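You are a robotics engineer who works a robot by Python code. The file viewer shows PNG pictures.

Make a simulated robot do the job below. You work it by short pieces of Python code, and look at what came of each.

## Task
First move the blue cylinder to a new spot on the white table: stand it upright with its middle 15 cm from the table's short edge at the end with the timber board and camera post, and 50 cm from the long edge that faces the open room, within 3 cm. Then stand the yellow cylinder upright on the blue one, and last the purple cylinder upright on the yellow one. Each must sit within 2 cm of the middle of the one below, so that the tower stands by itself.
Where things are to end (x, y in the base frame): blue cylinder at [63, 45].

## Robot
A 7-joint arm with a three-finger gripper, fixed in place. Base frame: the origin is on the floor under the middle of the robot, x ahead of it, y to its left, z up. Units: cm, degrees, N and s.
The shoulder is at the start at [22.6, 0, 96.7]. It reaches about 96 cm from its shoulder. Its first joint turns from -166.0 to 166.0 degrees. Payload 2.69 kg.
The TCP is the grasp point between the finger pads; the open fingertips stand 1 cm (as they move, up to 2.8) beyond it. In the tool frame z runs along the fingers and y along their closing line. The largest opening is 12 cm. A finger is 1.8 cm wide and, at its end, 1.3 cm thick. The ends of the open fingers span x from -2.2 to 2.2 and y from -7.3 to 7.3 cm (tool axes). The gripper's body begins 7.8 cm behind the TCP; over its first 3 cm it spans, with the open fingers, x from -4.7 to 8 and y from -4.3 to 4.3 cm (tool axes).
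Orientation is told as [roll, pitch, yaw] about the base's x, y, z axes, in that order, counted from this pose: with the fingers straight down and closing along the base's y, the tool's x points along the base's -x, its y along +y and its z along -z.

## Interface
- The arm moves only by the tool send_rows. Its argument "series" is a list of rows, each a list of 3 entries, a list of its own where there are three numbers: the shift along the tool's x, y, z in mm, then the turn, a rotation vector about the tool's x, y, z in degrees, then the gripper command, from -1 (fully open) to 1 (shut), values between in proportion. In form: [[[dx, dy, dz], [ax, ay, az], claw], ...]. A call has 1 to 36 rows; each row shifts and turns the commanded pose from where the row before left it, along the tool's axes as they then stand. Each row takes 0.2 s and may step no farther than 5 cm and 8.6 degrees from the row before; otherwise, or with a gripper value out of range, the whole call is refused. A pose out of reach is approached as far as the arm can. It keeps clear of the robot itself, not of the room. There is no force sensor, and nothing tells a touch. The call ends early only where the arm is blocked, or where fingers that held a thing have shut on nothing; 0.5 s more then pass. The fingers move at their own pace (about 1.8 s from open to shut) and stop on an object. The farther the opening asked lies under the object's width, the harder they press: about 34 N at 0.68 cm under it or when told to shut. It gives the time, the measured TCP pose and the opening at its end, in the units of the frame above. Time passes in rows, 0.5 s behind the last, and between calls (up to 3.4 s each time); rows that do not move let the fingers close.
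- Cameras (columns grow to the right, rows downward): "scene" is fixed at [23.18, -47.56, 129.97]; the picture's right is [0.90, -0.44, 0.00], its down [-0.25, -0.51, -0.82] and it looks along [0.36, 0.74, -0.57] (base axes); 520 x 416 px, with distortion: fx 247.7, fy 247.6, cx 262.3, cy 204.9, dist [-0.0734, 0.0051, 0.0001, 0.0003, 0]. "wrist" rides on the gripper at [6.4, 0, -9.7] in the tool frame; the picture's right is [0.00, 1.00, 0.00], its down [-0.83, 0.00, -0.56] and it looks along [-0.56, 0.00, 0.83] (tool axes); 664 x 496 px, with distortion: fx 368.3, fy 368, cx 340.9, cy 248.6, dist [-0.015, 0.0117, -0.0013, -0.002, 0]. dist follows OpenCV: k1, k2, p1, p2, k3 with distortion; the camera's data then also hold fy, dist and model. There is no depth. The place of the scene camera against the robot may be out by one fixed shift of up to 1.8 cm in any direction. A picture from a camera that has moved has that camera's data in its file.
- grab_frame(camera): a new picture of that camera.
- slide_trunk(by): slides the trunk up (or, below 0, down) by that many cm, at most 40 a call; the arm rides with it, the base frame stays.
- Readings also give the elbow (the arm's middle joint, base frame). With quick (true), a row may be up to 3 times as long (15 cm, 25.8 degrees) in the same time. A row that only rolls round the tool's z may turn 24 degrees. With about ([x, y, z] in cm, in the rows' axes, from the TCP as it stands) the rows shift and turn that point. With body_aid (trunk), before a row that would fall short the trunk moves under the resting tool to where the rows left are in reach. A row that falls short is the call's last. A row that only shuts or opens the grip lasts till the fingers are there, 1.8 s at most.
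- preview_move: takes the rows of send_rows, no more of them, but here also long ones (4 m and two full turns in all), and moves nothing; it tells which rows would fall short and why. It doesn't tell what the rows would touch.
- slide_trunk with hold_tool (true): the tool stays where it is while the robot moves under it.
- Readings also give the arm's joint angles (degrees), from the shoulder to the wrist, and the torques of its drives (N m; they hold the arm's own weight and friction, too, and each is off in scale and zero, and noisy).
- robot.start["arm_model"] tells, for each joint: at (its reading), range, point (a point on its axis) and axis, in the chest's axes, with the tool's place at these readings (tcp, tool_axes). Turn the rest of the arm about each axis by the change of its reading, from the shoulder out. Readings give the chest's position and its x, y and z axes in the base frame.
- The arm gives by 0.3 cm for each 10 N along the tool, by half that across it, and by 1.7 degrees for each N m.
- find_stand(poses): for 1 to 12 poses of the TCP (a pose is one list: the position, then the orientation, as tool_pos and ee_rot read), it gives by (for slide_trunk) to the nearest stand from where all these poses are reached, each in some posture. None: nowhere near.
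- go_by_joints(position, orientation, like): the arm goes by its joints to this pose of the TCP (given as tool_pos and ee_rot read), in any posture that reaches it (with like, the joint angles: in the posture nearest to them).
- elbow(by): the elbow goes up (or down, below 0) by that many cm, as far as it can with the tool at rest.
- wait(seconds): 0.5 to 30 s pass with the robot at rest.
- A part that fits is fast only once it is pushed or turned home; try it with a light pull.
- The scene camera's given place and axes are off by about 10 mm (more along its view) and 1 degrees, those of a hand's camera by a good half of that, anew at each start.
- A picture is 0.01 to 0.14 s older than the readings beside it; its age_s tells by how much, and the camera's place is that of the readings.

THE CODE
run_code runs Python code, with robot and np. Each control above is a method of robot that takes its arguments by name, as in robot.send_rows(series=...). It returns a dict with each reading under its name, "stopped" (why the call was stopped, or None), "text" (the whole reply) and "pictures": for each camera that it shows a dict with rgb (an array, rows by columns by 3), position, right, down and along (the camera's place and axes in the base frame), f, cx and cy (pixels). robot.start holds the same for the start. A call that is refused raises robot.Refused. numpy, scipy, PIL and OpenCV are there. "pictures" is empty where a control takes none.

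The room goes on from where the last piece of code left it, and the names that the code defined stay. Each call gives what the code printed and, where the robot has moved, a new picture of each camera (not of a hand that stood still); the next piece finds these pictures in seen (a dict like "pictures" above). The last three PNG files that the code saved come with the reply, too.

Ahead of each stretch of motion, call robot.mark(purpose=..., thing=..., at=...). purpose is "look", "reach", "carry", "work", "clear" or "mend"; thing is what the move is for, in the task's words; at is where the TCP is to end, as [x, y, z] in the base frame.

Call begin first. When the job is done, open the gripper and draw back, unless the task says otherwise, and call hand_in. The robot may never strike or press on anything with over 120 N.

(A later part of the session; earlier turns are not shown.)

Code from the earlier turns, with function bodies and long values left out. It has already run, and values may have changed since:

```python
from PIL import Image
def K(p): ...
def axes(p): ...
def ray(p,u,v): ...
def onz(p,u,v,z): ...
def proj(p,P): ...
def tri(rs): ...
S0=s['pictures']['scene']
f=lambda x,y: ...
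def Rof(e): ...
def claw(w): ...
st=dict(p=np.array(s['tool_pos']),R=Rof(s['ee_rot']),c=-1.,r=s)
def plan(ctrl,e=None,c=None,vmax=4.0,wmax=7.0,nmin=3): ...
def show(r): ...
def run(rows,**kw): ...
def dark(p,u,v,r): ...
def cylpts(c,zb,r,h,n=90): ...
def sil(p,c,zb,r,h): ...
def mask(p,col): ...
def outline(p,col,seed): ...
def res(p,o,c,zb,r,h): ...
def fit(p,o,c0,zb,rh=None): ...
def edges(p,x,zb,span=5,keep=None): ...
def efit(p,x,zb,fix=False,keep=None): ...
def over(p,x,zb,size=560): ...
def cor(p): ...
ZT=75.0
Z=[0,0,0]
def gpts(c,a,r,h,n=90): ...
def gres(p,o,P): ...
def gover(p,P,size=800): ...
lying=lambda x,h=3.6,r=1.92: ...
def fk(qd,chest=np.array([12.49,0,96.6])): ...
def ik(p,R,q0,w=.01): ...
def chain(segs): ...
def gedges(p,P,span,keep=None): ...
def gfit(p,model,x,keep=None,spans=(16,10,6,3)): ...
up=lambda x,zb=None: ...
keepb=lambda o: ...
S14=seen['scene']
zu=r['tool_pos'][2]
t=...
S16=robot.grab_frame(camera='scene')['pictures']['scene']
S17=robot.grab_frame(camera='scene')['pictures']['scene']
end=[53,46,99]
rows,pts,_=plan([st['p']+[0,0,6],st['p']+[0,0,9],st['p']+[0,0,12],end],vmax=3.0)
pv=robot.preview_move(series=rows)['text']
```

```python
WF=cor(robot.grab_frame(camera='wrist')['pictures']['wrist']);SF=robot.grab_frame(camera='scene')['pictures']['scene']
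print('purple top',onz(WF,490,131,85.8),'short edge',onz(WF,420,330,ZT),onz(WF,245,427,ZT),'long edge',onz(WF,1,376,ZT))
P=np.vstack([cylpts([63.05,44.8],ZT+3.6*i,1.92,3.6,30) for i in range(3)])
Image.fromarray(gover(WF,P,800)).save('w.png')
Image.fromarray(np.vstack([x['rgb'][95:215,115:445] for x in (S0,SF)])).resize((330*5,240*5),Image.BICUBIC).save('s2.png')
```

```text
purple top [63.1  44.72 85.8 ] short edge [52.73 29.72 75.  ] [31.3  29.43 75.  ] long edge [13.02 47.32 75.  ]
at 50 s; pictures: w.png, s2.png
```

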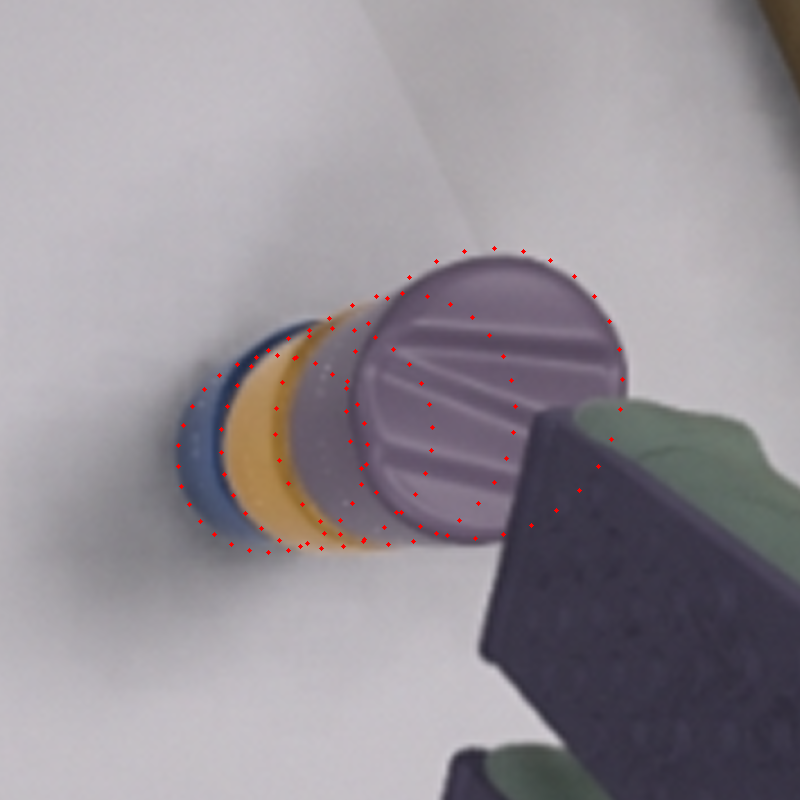

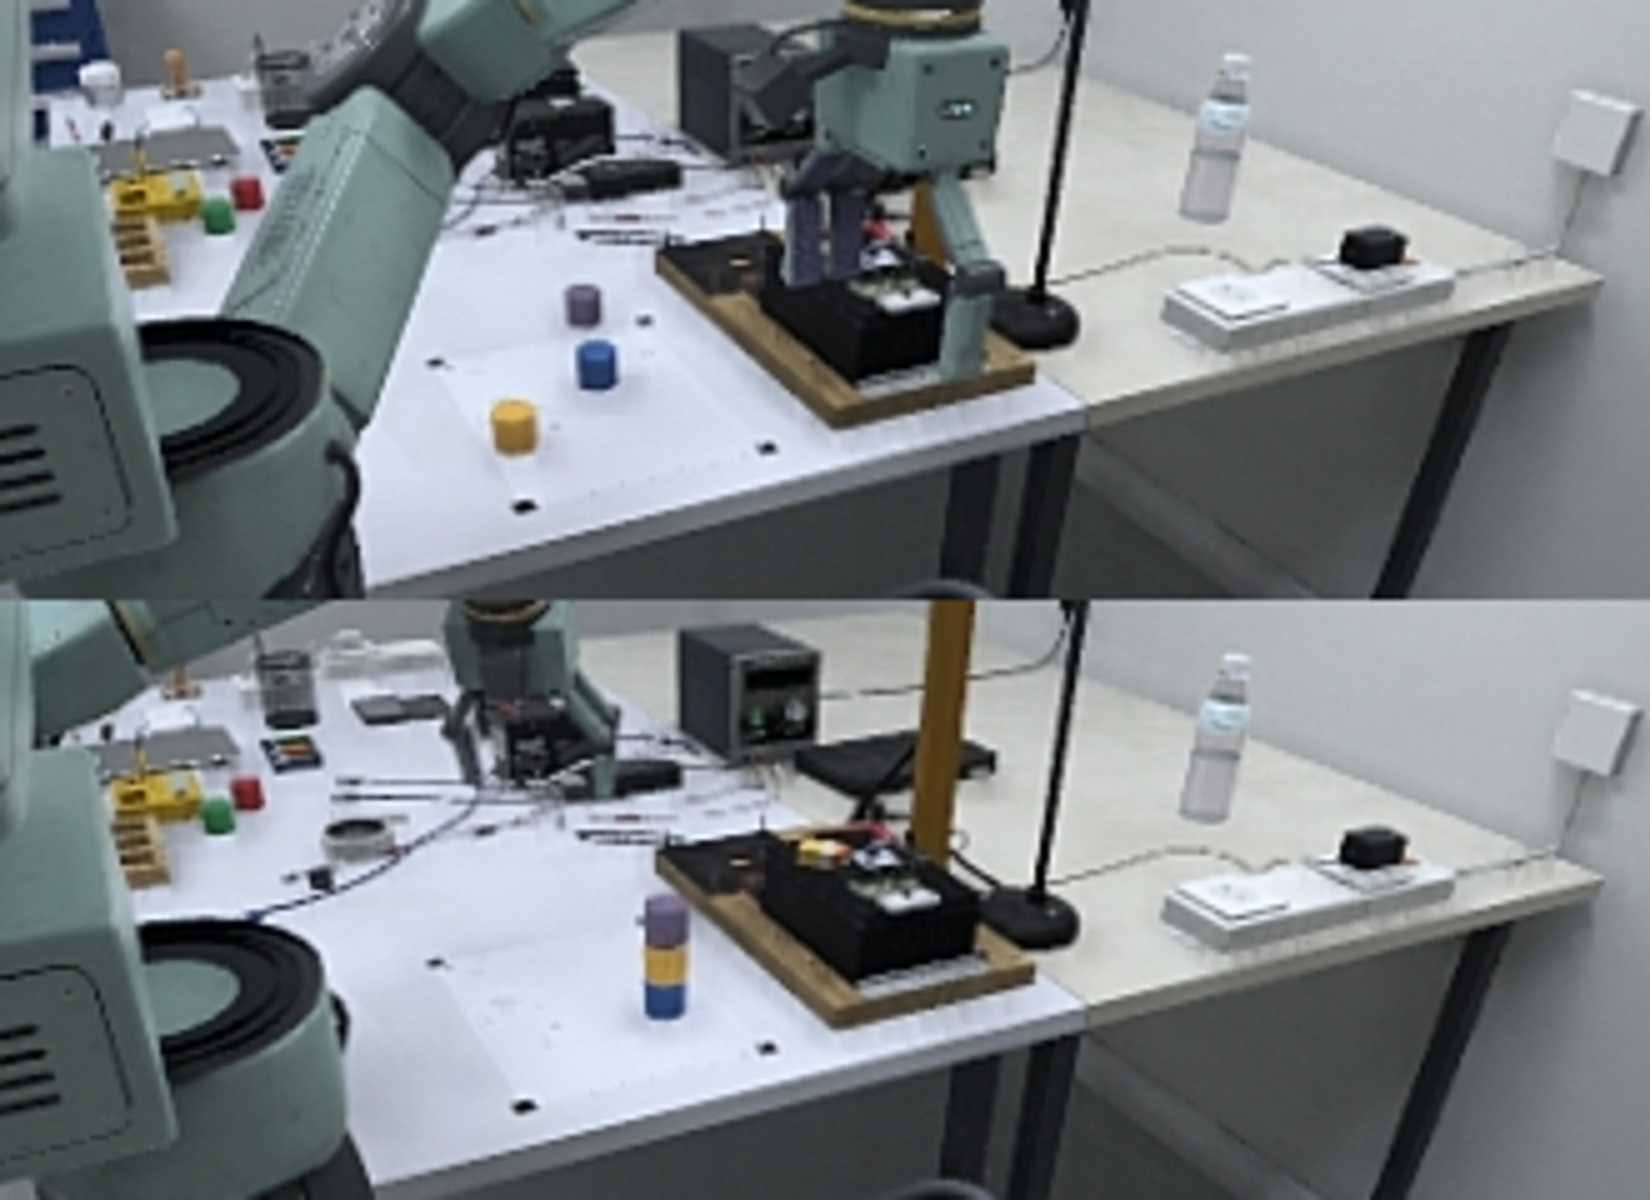

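Request:
hand_in()

```text
Handed in.
```

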